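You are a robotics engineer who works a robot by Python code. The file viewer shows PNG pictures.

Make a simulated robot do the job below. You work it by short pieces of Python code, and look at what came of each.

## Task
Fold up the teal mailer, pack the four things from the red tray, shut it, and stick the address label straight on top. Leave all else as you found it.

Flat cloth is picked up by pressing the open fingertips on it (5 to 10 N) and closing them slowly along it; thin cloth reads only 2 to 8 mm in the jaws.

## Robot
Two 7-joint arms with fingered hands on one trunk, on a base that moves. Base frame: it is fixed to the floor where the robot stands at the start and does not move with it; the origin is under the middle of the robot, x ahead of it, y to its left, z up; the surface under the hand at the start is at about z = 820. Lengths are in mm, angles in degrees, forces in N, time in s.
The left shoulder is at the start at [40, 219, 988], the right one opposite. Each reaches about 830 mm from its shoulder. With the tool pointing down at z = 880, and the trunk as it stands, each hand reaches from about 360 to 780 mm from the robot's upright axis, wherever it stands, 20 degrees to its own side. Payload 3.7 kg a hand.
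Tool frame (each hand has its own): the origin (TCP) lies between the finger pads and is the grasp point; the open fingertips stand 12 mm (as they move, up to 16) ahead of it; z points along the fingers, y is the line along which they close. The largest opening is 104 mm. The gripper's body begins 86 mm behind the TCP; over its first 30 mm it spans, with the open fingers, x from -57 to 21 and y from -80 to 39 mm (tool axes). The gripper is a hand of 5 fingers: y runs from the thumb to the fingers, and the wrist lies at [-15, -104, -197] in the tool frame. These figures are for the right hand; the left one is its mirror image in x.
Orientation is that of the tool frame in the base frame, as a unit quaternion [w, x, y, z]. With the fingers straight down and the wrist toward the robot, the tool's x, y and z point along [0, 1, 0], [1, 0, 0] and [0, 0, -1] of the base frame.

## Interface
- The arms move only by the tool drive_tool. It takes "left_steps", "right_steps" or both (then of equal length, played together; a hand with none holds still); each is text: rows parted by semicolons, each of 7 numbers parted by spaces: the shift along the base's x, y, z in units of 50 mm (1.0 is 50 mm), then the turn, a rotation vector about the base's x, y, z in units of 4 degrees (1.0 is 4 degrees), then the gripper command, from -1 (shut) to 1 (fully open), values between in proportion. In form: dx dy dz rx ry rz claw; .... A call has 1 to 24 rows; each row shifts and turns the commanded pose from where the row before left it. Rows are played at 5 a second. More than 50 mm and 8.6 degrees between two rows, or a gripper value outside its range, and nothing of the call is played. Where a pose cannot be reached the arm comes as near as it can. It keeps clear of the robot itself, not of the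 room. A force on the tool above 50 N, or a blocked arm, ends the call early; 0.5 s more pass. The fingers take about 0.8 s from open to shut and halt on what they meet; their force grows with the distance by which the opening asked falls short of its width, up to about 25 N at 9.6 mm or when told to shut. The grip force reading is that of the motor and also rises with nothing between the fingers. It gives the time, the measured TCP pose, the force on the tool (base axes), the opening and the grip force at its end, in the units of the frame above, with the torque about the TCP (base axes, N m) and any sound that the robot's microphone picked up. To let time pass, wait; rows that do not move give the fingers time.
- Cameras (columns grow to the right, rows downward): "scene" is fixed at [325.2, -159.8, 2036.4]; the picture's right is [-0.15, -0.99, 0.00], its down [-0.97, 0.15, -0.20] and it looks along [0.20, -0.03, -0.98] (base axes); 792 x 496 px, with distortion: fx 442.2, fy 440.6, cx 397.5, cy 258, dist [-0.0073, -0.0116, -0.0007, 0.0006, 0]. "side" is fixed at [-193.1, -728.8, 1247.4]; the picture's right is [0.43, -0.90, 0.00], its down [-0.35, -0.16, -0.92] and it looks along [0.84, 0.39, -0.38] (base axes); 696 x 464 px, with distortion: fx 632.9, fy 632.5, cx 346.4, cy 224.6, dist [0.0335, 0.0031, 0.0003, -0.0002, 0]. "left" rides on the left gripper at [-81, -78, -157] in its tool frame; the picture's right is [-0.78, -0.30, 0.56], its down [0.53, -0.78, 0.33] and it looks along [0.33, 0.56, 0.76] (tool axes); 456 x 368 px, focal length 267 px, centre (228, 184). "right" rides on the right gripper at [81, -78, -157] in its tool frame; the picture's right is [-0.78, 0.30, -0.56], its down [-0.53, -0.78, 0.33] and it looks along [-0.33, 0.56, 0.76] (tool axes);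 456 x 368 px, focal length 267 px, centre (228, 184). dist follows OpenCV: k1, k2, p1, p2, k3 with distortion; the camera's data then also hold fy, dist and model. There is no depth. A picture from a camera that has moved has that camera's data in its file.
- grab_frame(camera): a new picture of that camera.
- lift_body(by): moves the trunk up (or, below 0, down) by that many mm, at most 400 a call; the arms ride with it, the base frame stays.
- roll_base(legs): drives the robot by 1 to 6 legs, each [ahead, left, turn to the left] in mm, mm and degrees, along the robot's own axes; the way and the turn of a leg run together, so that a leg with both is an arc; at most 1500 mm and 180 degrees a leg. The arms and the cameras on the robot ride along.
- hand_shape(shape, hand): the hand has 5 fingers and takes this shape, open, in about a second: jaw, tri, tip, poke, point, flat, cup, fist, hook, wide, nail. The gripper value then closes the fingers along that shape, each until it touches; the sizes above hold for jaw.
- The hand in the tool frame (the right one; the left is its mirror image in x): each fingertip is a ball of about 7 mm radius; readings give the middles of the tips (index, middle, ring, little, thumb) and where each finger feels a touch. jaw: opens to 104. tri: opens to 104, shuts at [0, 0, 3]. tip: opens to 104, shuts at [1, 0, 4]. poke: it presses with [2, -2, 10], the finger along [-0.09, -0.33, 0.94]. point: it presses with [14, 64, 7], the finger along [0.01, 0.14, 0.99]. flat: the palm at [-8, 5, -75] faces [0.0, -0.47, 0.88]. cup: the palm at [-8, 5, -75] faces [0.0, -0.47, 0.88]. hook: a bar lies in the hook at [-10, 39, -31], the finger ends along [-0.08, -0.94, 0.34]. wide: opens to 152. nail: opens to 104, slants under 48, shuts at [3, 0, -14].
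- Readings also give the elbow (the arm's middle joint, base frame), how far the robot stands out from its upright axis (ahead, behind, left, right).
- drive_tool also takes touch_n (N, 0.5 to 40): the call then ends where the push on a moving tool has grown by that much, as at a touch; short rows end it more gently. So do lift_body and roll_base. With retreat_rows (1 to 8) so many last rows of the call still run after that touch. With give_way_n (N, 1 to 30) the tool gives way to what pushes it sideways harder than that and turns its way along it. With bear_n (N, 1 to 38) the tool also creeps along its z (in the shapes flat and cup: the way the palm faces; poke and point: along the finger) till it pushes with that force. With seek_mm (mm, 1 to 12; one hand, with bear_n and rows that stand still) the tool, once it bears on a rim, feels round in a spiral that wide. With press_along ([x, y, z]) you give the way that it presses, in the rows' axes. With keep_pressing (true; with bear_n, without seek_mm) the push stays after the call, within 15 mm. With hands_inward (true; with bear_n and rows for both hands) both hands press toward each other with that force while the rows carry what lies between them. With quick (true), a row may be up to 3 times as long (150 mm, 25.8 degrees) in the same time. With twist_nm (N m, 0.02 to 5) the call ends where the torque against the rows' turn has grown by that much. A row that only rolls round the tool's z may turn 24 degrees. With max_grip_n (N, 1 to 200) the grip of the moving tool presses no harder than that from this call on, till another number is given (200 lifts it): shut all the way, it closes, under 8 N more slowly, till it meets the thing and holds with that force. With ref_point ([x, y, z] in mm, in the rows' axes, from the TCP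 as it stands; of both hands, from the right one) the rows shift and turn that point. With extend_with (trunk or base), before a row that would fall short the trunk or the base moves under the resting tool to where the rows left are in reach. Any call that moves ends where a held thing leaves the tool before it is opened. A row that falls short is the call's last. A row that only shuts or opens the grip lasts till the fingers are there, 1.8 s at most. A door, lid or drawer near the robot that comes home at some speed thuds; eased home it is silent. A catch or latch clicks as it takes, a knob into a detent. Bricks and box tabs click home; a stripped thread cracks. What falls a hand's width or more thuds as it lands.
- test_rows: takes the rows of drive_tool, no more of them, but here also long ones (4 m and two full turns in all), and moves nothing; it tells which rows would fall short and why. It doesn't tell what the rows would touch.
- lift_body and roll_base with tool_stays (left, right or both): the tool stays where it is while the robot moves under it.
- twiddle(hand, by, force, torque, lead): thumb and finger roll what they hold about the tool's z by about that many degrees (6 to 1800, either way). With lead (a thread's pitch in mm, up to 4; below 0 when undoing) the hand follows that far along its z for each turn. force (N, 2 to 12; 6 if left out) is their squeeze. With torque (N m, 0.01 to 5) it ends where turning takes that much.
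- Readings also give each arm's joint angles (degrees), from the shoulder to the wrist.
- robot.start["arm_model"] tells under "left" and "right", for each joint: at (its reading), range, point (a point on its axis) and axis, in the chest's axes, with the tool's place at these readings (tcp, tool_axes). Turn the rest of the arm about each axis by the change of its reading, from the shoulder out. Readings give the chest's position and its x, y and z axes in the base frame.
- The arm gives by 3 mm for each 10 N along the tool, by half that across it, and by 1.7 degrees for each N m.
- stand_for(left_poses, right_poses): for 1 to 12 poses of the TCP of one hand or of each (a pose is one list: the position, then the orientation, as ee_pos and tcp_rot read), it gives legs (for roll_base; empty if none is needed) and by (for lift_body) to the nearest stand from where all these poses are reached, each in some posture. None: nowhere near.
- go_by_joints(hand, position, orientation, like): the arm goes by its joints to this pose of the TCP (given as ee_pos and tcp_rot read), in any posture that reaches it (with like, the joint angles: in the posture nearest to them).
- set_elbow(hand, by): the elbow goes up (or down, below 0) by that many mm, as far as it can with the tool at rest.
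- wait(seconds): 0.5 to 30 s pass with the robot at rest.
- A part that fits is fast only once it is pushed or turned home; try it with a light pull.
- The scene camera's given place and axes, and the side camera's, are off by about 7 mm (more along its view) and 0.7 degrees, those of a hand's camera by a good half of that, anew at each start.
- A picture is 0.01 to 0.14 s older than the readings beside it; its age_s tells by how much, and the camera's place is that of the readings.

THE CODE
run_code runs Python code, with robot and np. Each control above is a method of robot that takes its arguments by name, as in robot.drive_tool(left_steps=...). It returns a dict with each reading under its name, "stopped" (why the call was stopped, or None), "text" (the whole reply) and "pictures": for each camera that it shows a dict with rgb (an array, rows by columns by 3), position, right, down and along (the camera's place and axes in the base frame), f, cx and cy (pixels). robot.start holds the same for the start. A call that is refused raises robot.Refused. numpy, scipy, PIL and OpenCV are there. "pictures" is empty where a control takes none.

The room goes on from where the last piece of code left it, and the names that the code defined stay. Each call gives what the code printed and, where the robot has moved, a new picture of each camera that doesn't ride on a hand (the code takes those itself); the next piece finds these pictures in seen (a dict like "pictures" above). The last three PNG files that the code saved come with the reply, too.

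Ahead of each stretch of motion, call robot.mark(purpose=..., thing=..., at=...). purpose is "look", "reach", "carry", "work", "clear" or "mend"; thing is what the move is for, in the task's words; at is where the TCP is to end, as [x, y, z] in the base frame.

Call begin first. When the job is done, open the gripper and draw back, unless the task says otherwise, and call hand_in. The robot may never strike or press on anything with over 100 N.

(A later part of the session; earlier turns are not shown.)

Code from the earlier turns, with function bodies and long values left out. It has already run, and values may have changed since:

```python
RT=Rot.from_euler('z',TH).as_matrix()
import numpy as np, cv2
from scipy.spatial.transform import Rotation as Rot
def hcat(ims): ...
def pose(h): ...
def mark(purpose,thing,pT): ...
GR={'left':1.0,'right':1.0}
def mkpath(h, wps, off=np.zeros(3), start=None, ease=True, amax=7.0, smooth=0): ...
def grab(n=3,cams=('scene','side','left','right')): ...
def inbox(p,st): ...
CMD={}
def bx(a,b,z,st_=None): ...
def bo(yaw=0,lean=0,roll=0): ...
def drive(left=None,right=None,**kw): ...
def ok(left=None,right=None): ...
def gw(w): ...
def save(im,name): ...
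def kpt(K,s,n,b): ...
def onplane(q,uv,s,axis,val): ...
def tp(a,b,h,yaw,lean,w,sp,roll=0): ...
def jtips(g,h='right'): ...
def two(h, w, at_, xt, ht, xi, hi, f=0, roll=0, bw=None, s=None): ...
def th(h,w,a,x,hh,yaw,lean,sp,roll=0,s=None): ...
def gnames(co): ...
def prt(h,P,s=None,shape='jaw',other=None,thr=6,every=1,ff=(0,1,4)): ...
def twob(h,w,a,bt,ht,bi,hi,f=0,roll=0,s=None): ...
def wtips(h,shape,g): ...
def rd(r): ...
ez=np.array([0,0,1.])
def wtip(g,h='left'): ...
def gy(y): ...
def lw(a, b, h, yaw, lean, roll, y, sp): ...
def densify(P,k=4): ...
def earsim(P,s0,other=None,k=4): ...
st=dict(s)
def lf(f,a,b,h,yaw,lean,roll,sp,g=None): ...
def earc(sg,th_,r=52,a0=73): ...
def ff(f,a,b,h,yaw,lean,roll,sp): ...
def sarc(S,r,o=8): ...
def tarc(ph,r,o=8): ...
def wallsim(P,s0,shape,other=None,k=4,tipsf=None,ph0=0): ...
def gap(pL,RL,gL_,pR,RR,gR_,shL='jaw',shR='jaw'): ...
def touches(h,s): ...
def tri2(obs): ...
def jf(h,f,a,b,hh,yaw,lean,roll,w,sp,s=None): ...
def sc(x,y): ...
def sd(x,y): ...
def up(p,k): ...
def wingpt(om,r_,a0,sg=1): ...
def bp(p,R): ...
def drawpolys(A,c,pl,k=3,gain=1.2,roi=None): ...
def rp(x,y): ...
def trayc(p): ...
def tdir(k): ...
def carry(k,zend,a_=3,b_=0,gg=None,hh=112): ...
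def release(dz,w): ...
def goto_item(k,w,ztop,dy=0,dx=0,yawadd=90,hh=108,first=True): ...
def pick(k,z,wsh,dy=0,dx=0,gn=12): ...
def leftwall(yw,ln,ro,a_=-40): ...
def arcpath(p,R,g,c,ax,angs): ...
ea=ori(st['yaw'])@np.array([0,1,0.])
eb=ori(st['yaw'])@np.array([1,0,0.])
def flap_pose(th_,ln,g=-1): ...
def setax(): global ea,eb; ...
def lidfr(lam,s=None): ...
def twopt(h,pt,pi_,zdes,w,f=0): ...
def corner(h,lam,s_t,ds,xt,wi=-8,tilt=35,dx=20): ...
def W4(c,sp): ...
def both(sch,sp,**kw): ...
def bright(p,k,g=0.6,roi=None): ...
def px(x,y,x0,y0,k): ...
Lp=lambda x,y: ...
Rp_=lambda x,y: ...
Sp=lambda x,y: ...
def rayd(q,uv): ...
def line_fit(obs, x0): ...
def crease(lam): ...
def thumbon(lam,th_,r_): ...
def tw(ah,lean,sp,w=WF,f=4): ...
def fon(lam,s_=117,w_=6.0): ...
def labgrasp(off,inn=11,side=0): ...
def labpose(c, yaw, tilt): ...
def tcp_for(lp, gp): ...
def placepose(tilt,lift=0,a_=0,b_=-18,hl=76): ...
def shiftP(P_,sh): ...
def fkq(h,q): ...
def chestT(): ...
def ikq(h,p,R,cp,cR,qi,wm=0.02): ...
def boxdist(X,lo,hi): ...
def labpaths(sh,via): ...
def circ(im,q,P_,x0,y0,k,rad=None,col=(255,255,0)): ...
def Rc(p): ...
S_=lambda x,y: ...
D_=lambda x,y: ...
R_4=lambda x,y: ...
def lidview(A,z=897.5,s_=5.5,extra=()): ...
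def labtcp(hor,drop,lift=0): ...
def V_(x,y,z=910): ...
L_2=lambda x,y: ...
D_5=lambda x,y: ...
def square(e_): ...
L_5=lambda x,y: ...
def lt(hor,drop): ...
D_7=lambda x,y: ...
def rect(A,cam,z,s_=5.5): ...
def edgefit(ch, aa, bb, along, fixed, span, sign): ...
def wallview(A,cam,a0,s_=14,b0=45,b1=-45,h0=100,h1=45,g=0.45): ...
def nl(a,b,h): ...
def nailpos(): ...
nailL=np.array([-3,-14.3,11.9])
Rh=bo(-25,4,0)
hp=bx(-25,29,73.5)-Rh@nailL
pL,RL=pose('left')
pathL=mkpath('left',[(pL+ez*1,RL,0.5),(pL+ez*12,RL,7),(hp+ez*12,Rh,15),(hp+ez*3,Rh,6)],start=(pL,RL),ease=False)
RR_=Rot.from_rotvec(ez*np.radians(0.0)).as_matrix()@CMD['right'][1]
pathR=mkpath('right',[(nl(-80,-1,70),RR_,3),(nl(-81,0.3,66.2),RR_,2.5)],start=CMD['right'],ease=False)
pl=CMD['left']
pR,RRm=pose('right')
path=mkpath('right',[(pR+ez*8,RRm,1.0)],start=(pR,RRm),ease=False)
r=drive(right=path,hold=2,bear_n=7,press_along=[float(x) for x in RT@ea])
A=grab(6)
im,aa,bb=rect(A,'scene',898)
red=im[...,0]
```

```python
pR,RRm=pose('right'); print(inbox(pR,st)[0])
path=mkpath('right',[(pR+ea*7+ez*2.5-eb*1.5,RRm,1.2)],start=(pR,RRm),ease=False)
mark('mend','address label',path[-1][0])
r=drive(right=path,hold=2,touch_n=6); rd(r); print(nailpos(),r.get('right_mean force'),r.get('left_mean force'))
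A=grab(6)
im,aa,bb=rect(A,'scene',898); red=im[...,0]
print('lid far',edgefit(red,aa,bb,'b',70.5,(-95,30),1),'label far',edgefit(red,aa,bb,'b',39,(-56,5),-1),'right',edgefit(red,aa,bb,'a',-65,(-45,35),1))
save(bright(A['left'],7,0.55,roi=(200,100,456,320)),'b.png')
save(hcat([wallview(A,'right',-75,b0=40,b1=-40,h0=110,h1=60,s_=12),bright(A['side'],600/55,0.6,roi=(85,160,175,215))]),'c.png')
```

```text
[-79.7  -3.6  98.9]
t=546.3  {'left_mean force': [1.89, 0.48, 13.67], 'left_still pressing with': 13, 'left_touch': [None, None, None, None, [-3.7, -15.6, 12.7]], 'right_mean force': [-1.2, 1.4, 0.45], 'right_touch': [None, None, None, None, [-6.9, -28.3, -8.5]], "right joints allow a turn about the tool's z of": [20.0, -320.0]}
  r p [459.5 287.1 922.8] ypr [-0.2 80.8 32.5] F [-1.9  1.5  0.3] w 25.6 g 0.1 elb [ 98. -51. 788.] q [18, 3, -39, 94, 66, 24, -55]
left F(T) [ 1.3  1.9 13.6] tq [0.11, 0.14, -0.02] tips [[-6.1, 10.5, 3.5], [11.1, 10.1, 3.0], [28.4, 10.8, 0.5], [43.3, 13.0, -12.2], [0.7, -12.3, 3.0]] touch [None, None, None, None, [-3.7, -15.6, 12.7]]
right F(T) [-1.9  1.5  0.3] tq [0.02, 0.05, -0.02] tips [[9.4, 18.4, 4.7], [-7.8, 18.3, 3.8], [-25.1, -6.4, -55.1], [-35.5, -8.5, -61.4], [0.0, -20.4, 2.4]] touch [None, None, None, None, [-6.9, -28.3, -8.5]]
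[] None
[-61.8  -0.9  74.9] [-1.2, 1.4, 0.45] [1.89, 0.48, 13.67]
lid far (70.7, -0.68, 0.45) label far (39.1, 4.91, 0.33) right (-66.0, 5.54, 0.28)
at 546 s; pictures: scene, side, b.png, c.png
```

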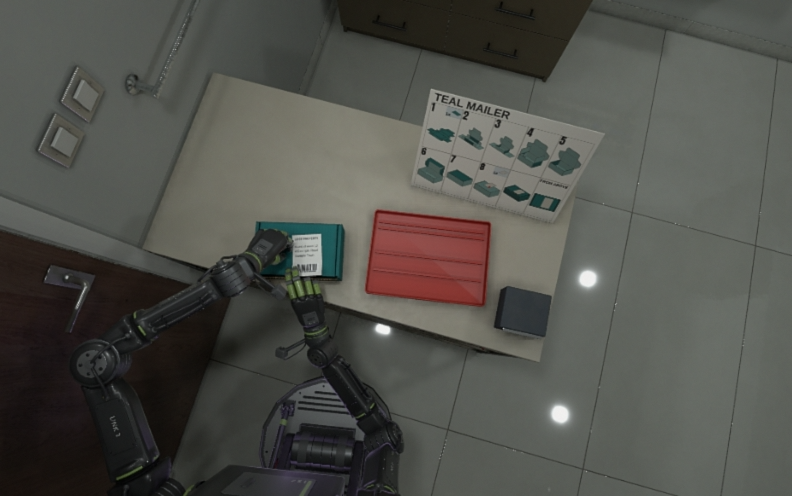

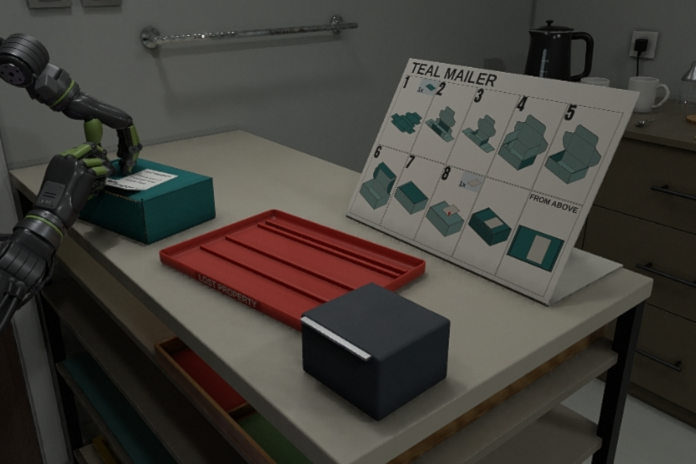

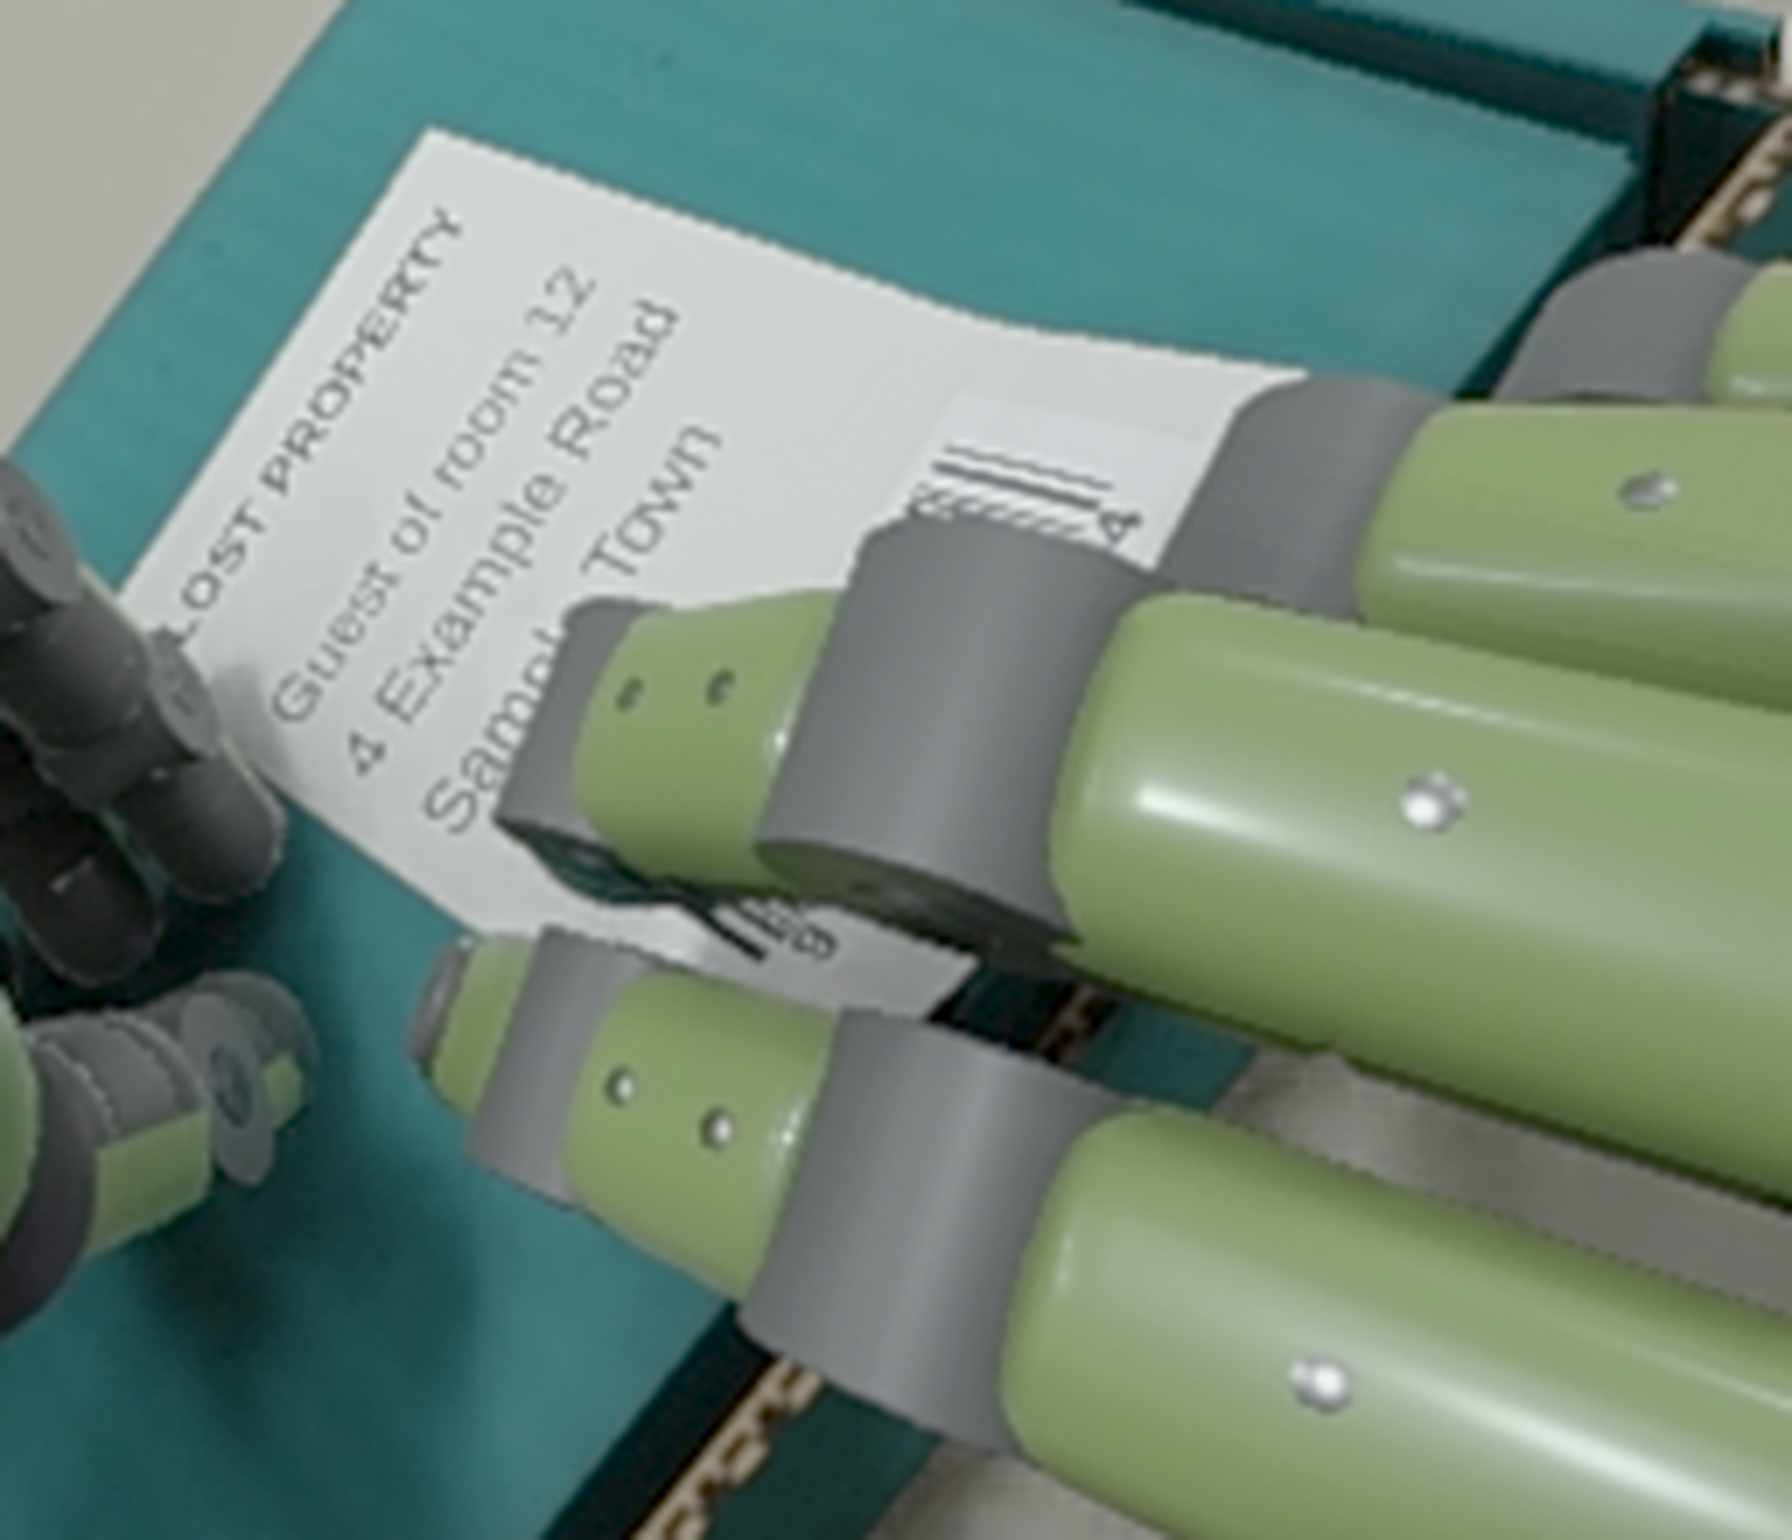

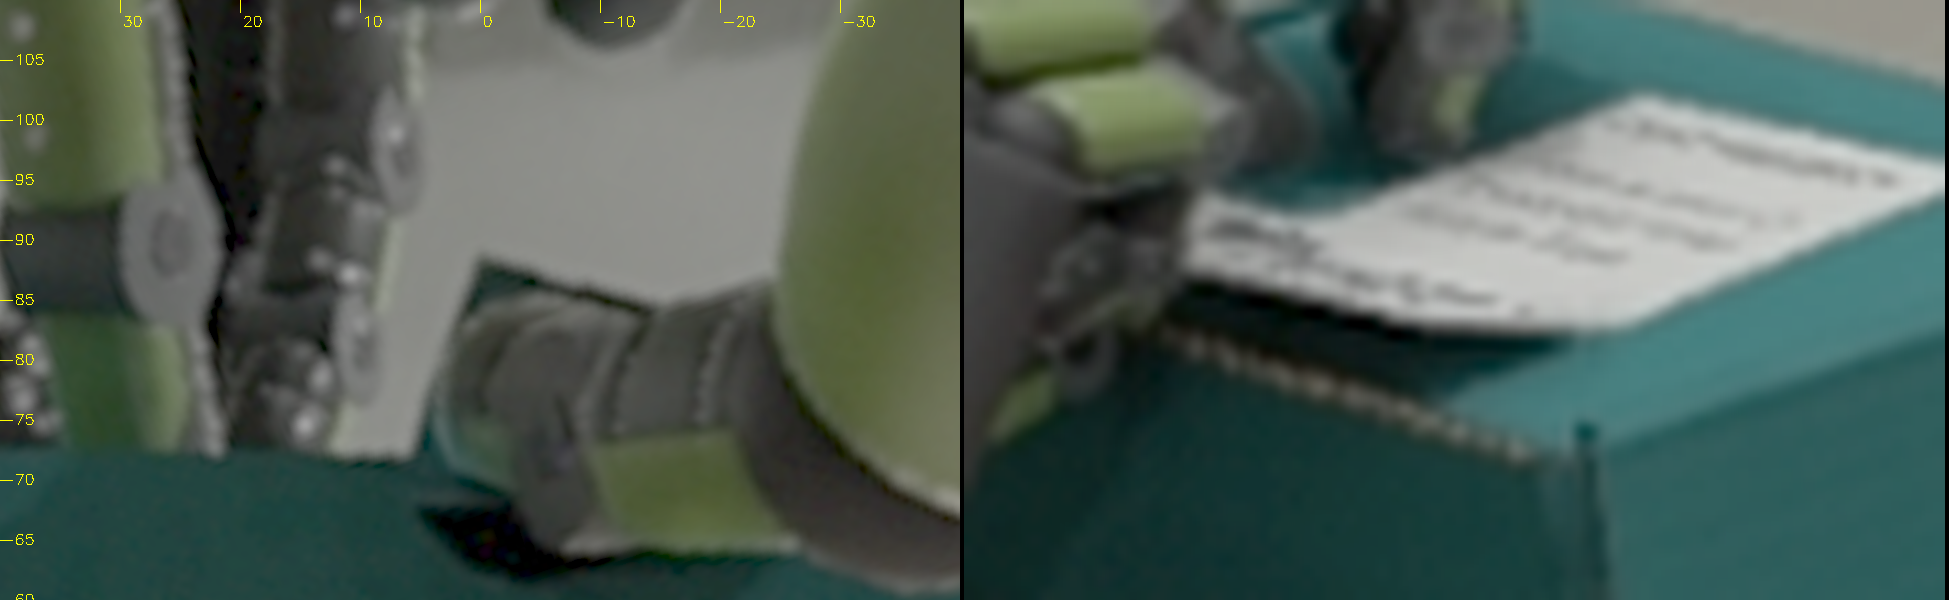

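```python
pR,RRm=pose('right'); offR=np.array([0,-20.4,2.6]); print(inbox(pR+RRm@offR,st)[0],inbox(CMD['right'][0],st)[0],inbox(pR,st)[0])
def pit(d,R=None): return Rot.from_rotvec(eb*np.radians(d)).as_matrix()@(RRm if R is None else R)
path=mkpath('right',[(bx(-69.5,-5,85.5),pit(3),3),(bx(-65,-20,87),pit(9),5),(bx(-58,-35,86),pit(15),5)],off=offR,start=(pR,RRm),amax=3)
print(len(path),ok(right=path))
pL,RL=pose('left')
for p,R,g in path[::2]+[path[-1]]: print(inbox(p,st)[0],gap(pL,RL,GR['left'],p,R,g))
pe,Re,_=path[-1]
for dh,da in ((20,10),(40,20),(40,0)):
    print(dh,da,gap(pL,RL,GR['left'],pe+ez*dh+ea*da,Re,-1),ok(right=path+[(pe+ez*dh+ea*da,Re,-1)]))
```

```text
[-70.   -4.   80.3] [-72.7  -5.1 101.4] [-69.3  -5.7 100.8]
11 True
[-69.3  -5.7 100.8] thumb3-idx0:28
[-68.1  -6.4 104.8] thumb4-idx0:26
[-64.7 -13.5 106.5] thumb4-idx0:29
[-60.8 -22.1 107.1] thumb4-idx0:35
[-55.7 -30.4 106.3] thumb4-idx0:41
[-52.  -36.6 105.6] idx4-idx0:46
[-52.  -36.6 105.6] idx4-idx0:46
20 10 idx5-idx0:41 True
40 20 idx6-idx0:34 True
40 0 cam-palm:29 True
at 546 s; pictures: scene, side
```

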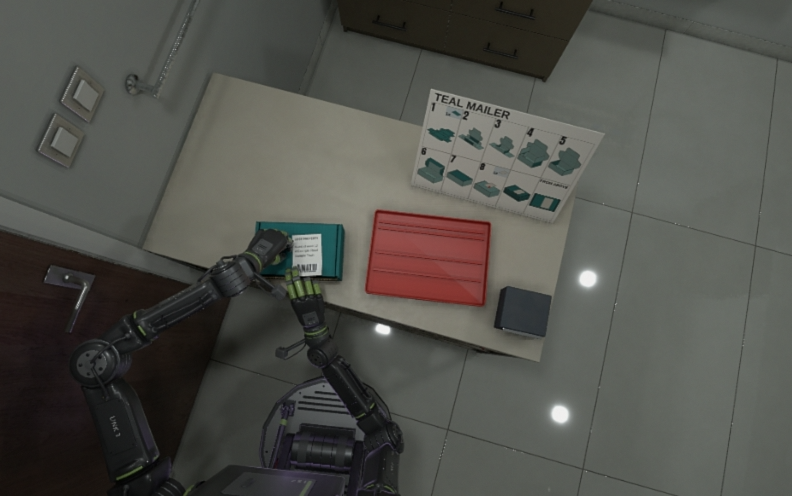

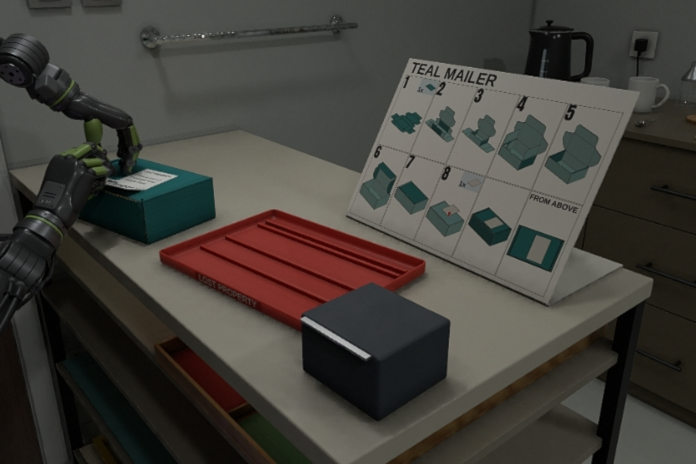

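```python
mark('mend','address label',path[-1][0])
r=drive(right=path,hold=2,touch_n=5); rd(r); pR,RRn=pose('right'); print(inbox(pR+RRn@offR,st)[0],r.get('right_mean force'),r.get('left_mean force'))
A=grab(6)
save(lidview(A,z=896),'a.png')
save(bright(A['left'],7,0.55,roi=(200,100,456,320)),'b.png')
save(hcat([bright(A['right'],6,0.45,roi=(150,190,290,300)),bright(A['side'],660/60,0.6,roi=(95,155,190,215))]),'c.png')
```

```text
t=549.0  {'left_mean force': [1.49, 0.55, 13.27], 'left_still pressing with': 13, 'left_touch': [None, None, None, None, [-4.0, -15.4, 11.4]], 'right_mean force': [-0.15, 0.29, -0.4], "right joints allow a turn about the tool's z of": [20.0, -250.0]}
  r p [481.9 261.1 928.4] ypr [ 8.7 65.8 23.4] F [0.1 0.  0.3] w 25.0 g 0.0 elb [129. -79. 797.] q [23, 8, -38, 103, 130, 27, -107]
left F(T) [ 1.7  0.7 11.7] tq [0.06, 0.18, -0.02] tips [[-6.1, 10.5, 3.5], [11.1, 10.1, 3.0], [28.4, 10.8, 0.5], [43.3, 13.0, -12.2], [0.7, -12.3, 3.0]] touch [None, None, None, None, [-4.0, -15.4, 11.4]]
right F(T) [0.1 0.  0.3] tq [-0.02, 0.01, -0.05] tips [[9.4, 18.4, 4.7], [-7.8, 18.3, 3.8], [-25.1, -6.4, -55.1], [-35.5, -8.5, -61.4], [-0.7, -20.2, 3.0]] touch None
[] None
[-59.9 -34.7  86.8] [-0.15, 0.29, -0.4] [1.49, 0.55, 13.27]
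at 549 s; pictures: scene, side, a.png, b.png, c.png
```

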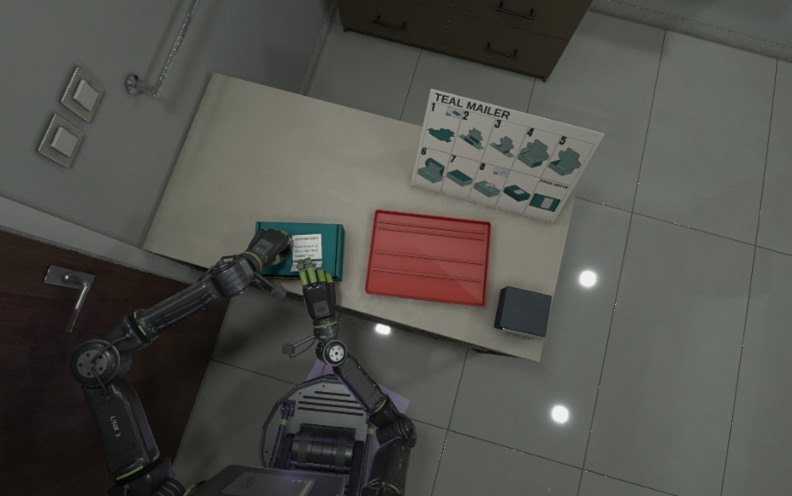

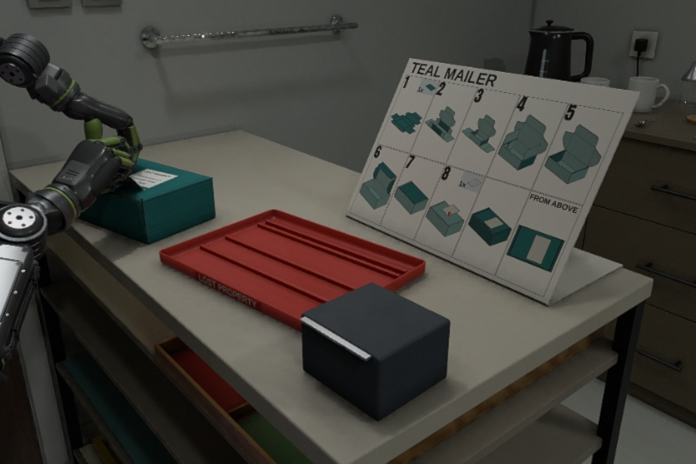

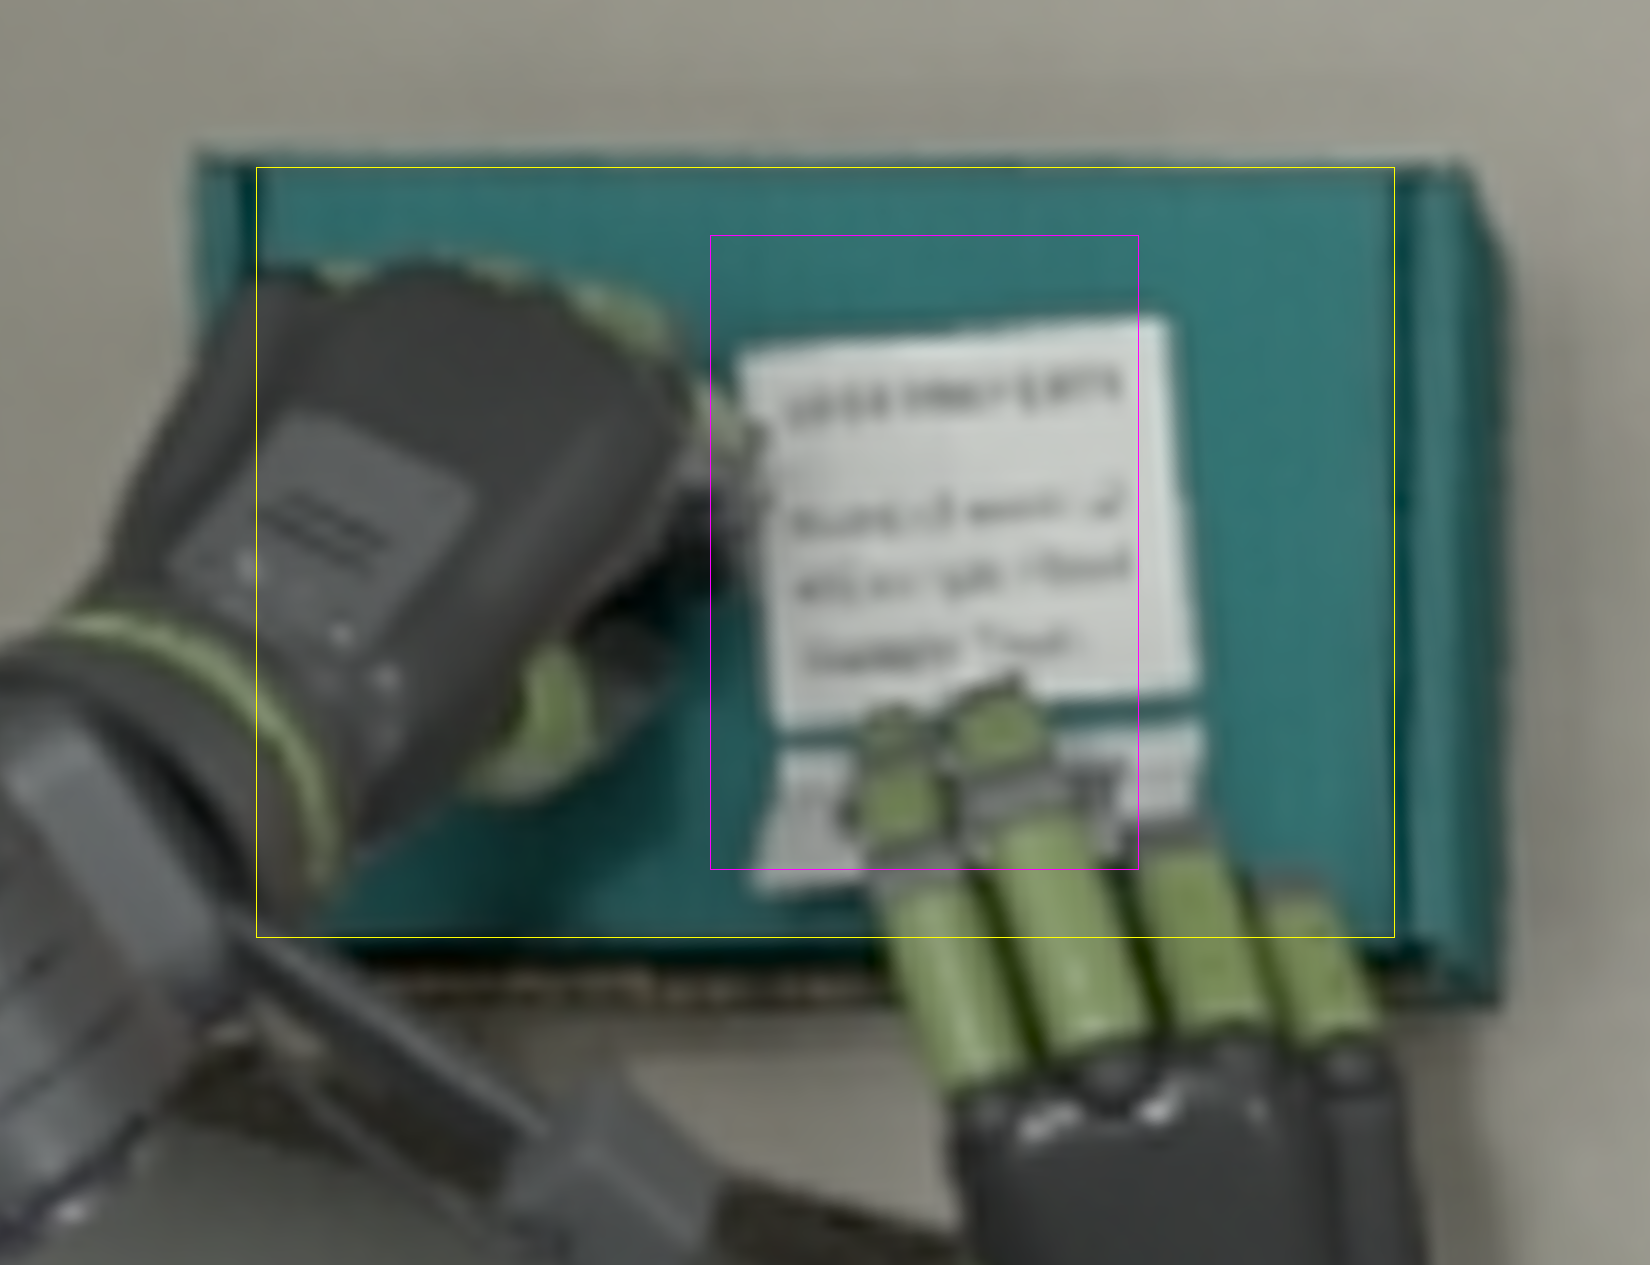

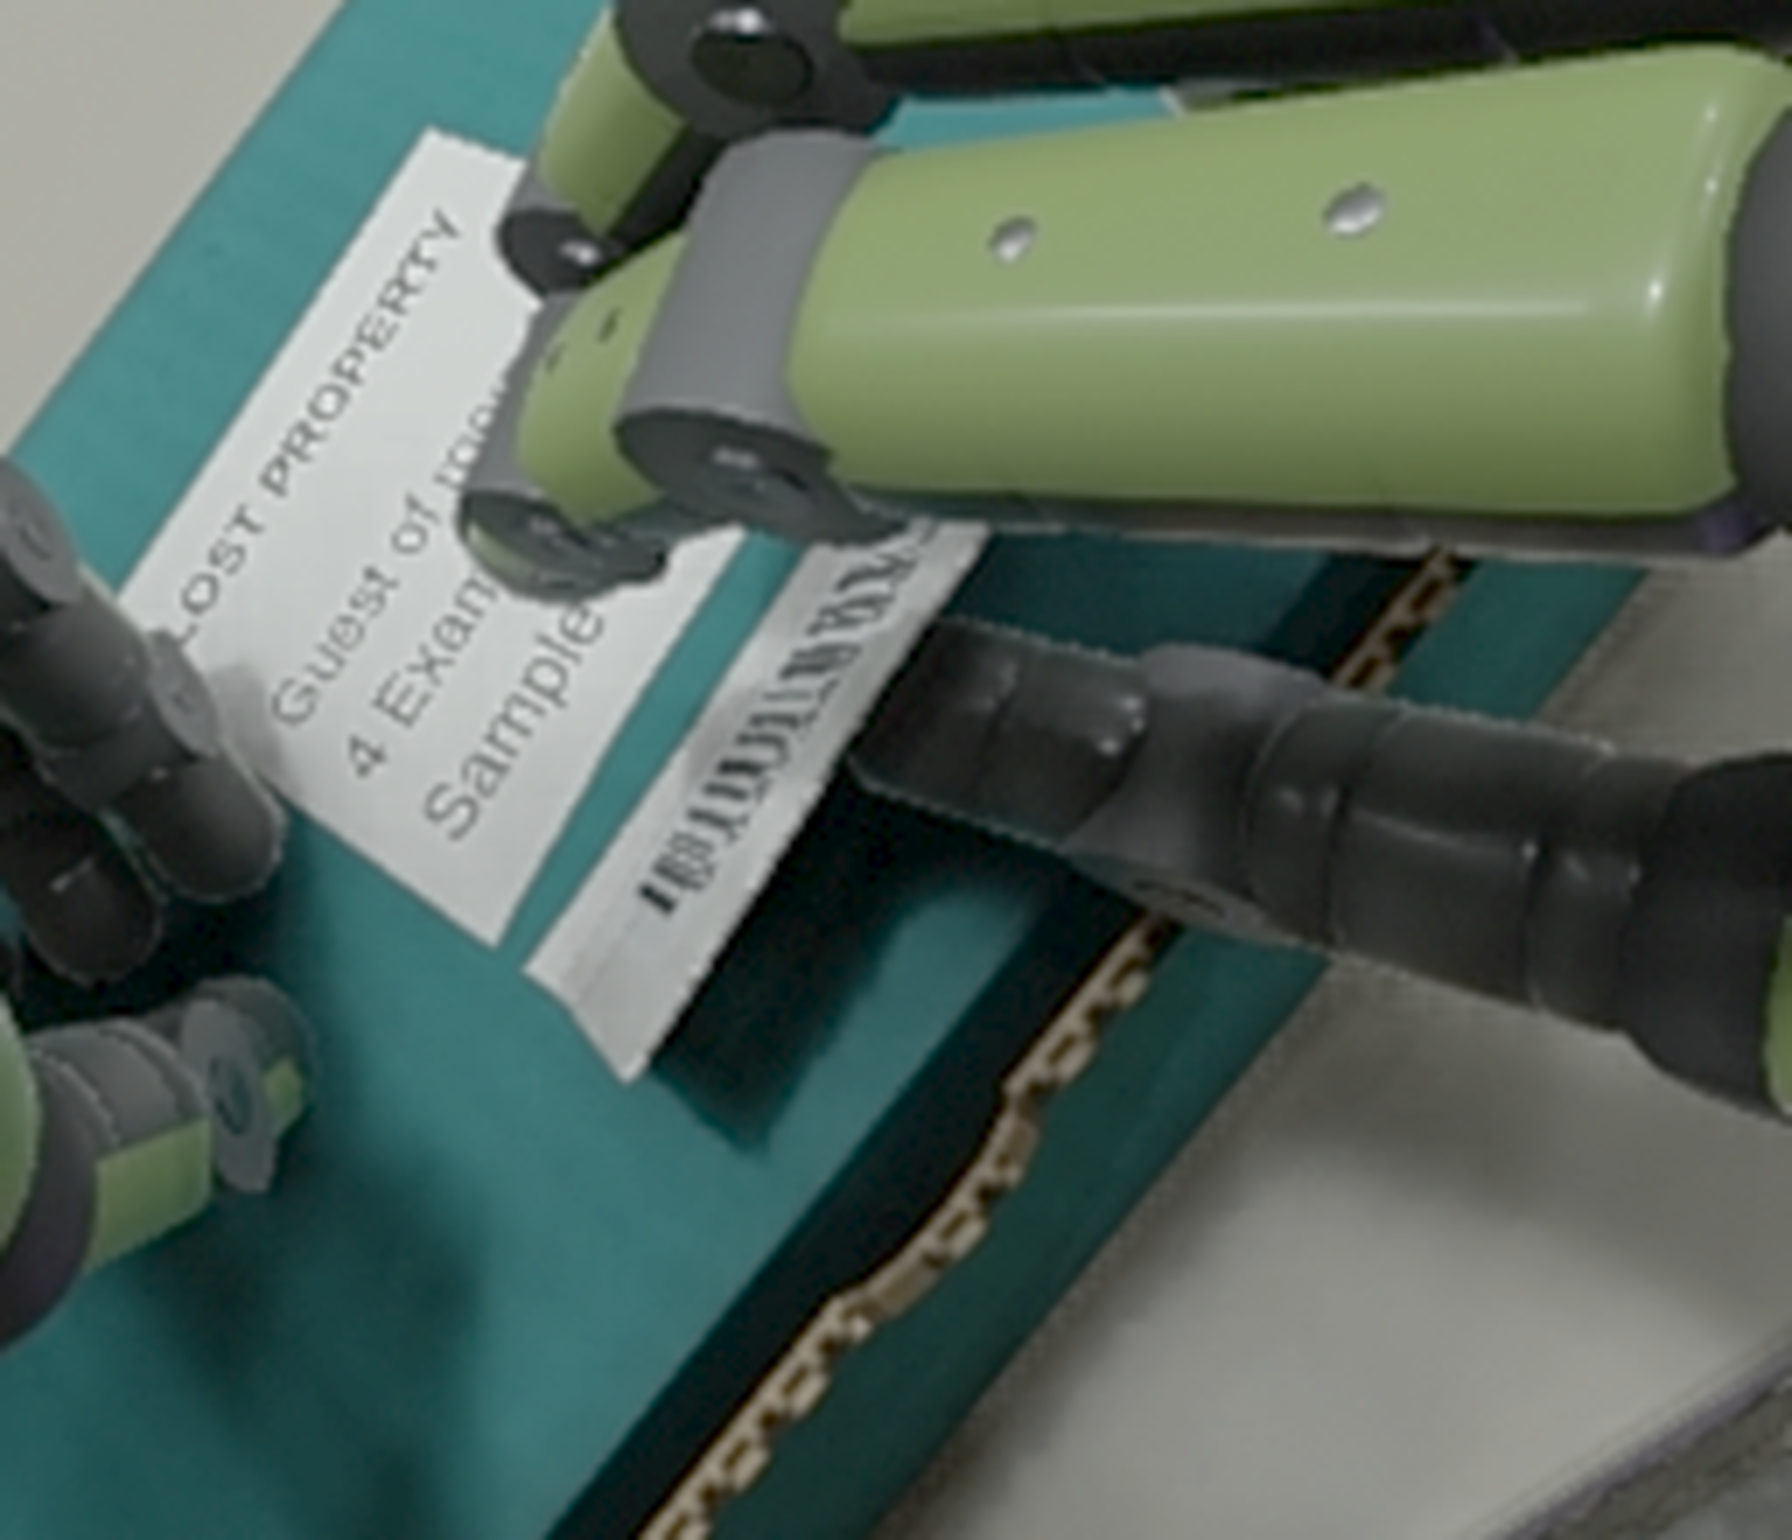

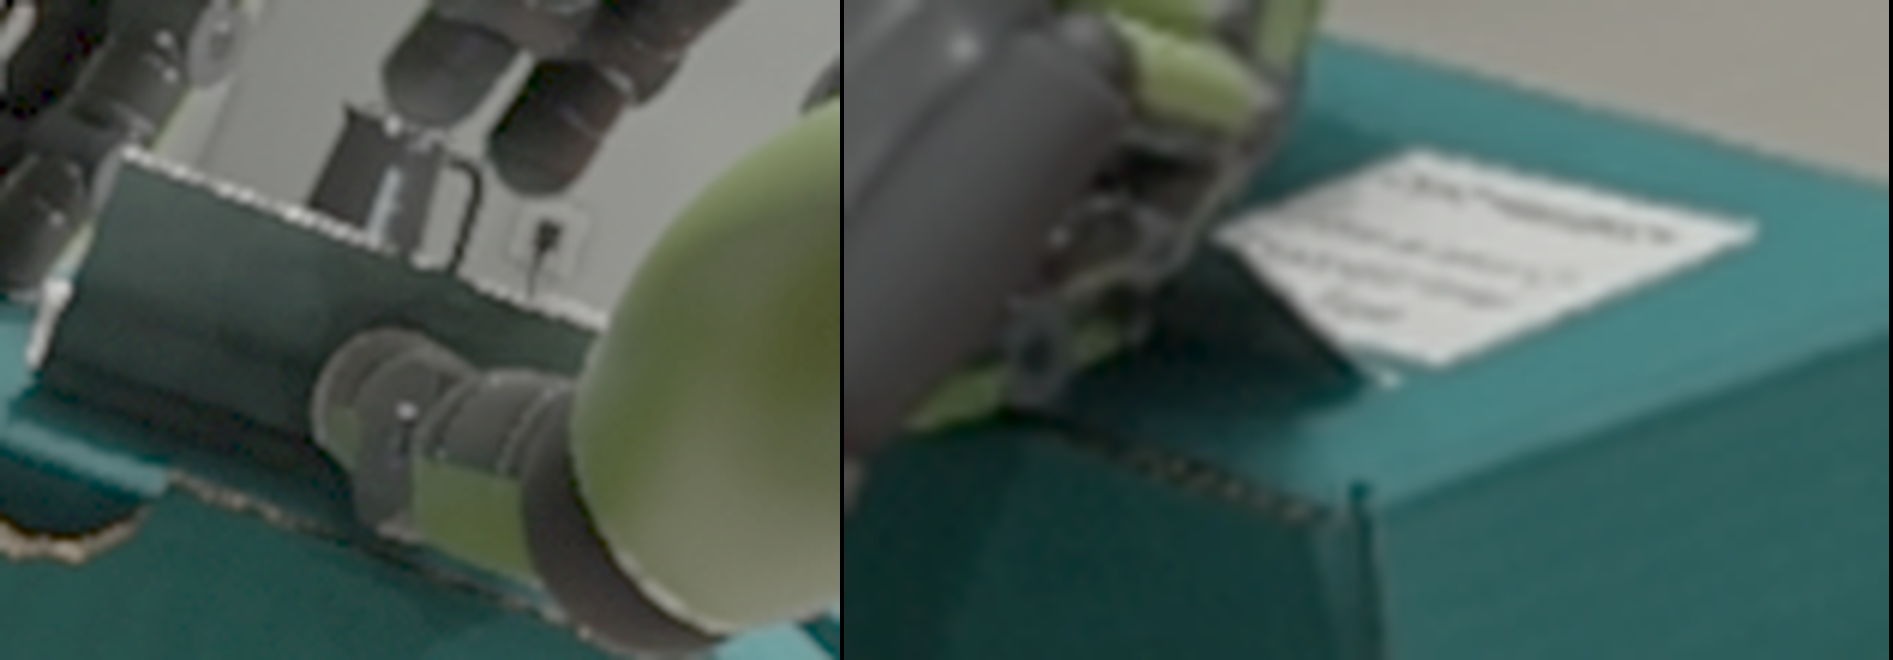

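```python
pR,RRn=pose('right'); CMD['right']=(pR,RRn)
Rp=pit(9,RRn)
offC=np.array([0,-7.3,3.0])
tc=bx(-58,-35.5,86)
n=6; path=[(pR,RRn,GR['right'])]
c0=pR+RRn@offR
for i in range(1,n+1):
    f=i/n; R_=pit(9*min(1,f*1.3),RRn); g=gw(40)+(gw(15)-gw(40))*max(0,(f-0.17)/0.83); o=offR+(offC-offR)*max(0,(f-0.17)/0.83)
    path.append((c0+(tc-c0)*min(1,f*1.3)-R_@o,R_,g))
print(ok(right=path),[round(p[2],2) for p in path],inbox(path[-1][0],st)[0])
pe=path[-1][0]; pL,RL=pose('left')
for da,dh,dp in ((0,0,0),(4,16,0),(15,35,0),(25,55,0),(20,55,-20),(8,40,-24)):
    R_=pit(dp,Rp); print(da,dh,dp,gap(pL,RL,GR['left'],pe+ez*dh+ea*da,R_,-1),ok(right=path+mkpath('right',[(pe+ez*dh+ea*da,R_,10)],start=(pe,Rp))[1:]))
```

```text
True [-0.52, -0.52, -0.61, -0.71, -0.81, -0.9, -1.0] [-56.4 -36.7  93.6]
0 0 0 thumb2-idx0:51 True
4 16 0 thumb3-idx0:48 True
15 35 0 cam-palm:37 True
25 55 0 cam-palm:27 True
20 55 -20 palm-idx0:36 True
8 40 -24 thumb5-idx0:42 True
at 549 s; pictures: scene, side
```

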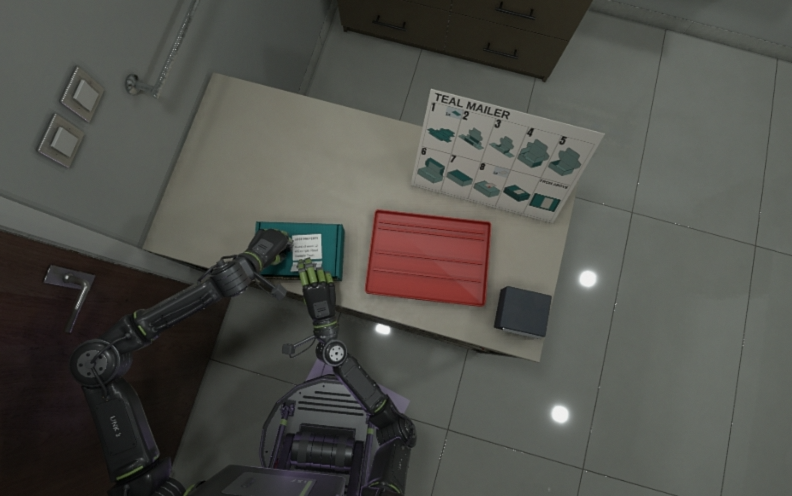

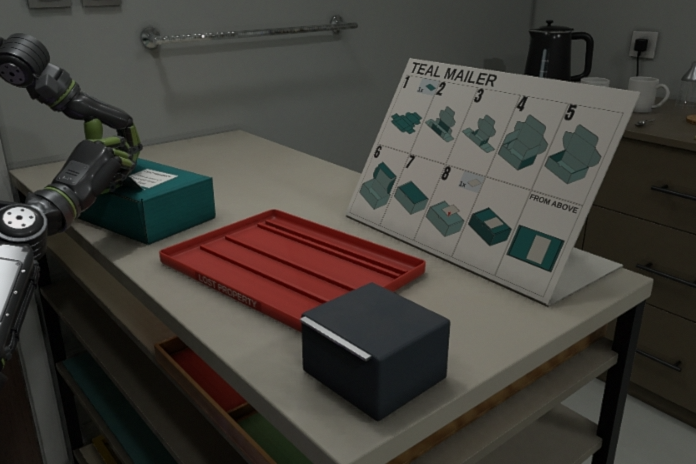

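```python
gs=[p[2] for p in path]; gs=[gs[0]]+gs[2:]+[-1.0]
path2=[(p,R,g) for (p,R,_),g in zip(path,gs)]
mark('mend','address label',path2[-1][0])
r=drive(right=path2,hold=4,max_grip_n=10); rd(r); print(inbox(pose('right')[0],st)[0],r.get('right_mean force'))
A=grab(6)
save(bright(A['left'],7,0.55,roi=(200,100,456,320)),'b.png')
save(hcat([bright(A['right'],6,0.45,roi=(150,190,290,300)),bright(A['side'],660/60,0.6,roi=(95,155,190,215))]),'c.png')
```

```text
t=551.4  {'left_mean force': [0.54, 1.2, 12.67], 'left_still pressing with': 13, 'left_touch': [None, None, None, None, [-3.3, -15.2, 11.3]], 'right_mean force': [-0.4, 0.61, 0.29], 'right_touch': [[7.5, -2.7, 2.6], [-8.8, -0.2, 2.3], None, None, [-0.1, -1.5, 4.6]], "right joints allow a turn about the tool's z of": [30.0, -320.0]}
  r p [480.6 260.2 914.9] ypr [10.3 56.8 21.4] F [-1.1  0.6  1.4] w 0.0 g 10.3 elb [161. -99. 819.] q [29, 14, -45, 106, 146, 39, -111]
left F(T) [-0.1  1.1 14. ] tq [0.07, 0.17, 0.01] tips [[-6.1, 10.5, 3.5], [11.1, 10.1, 3.0], [28.4, 10.8, 0.5], [43.3, 13.0, -12.2], [0.7, -12.3, 3.0]] touch [None, None, None, None, [-3.3, -15.2, 11.3]]
right F(T) [-1.1  0.6  1.4] tq [-0.01, 0.01, -0.03] tips [[8.3, 2.9, 3.8], [-8.1, 3.7, 2.9], [-24.9, -7.0, -63.1], [-35.1, -6.7, -68.2], [0.1, -8.6, 2.2]] touch [[7.5, -2.7, 2.6], [-8.8, -0.2, 2.3], None, None, [-0.1, -1.5, 4.6]]
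[] None
[-55.3 -36.9  92.9] [-0.4, 0.61, 0.29]
at 551 s; pictures: scene, side, b.png, c.png
```

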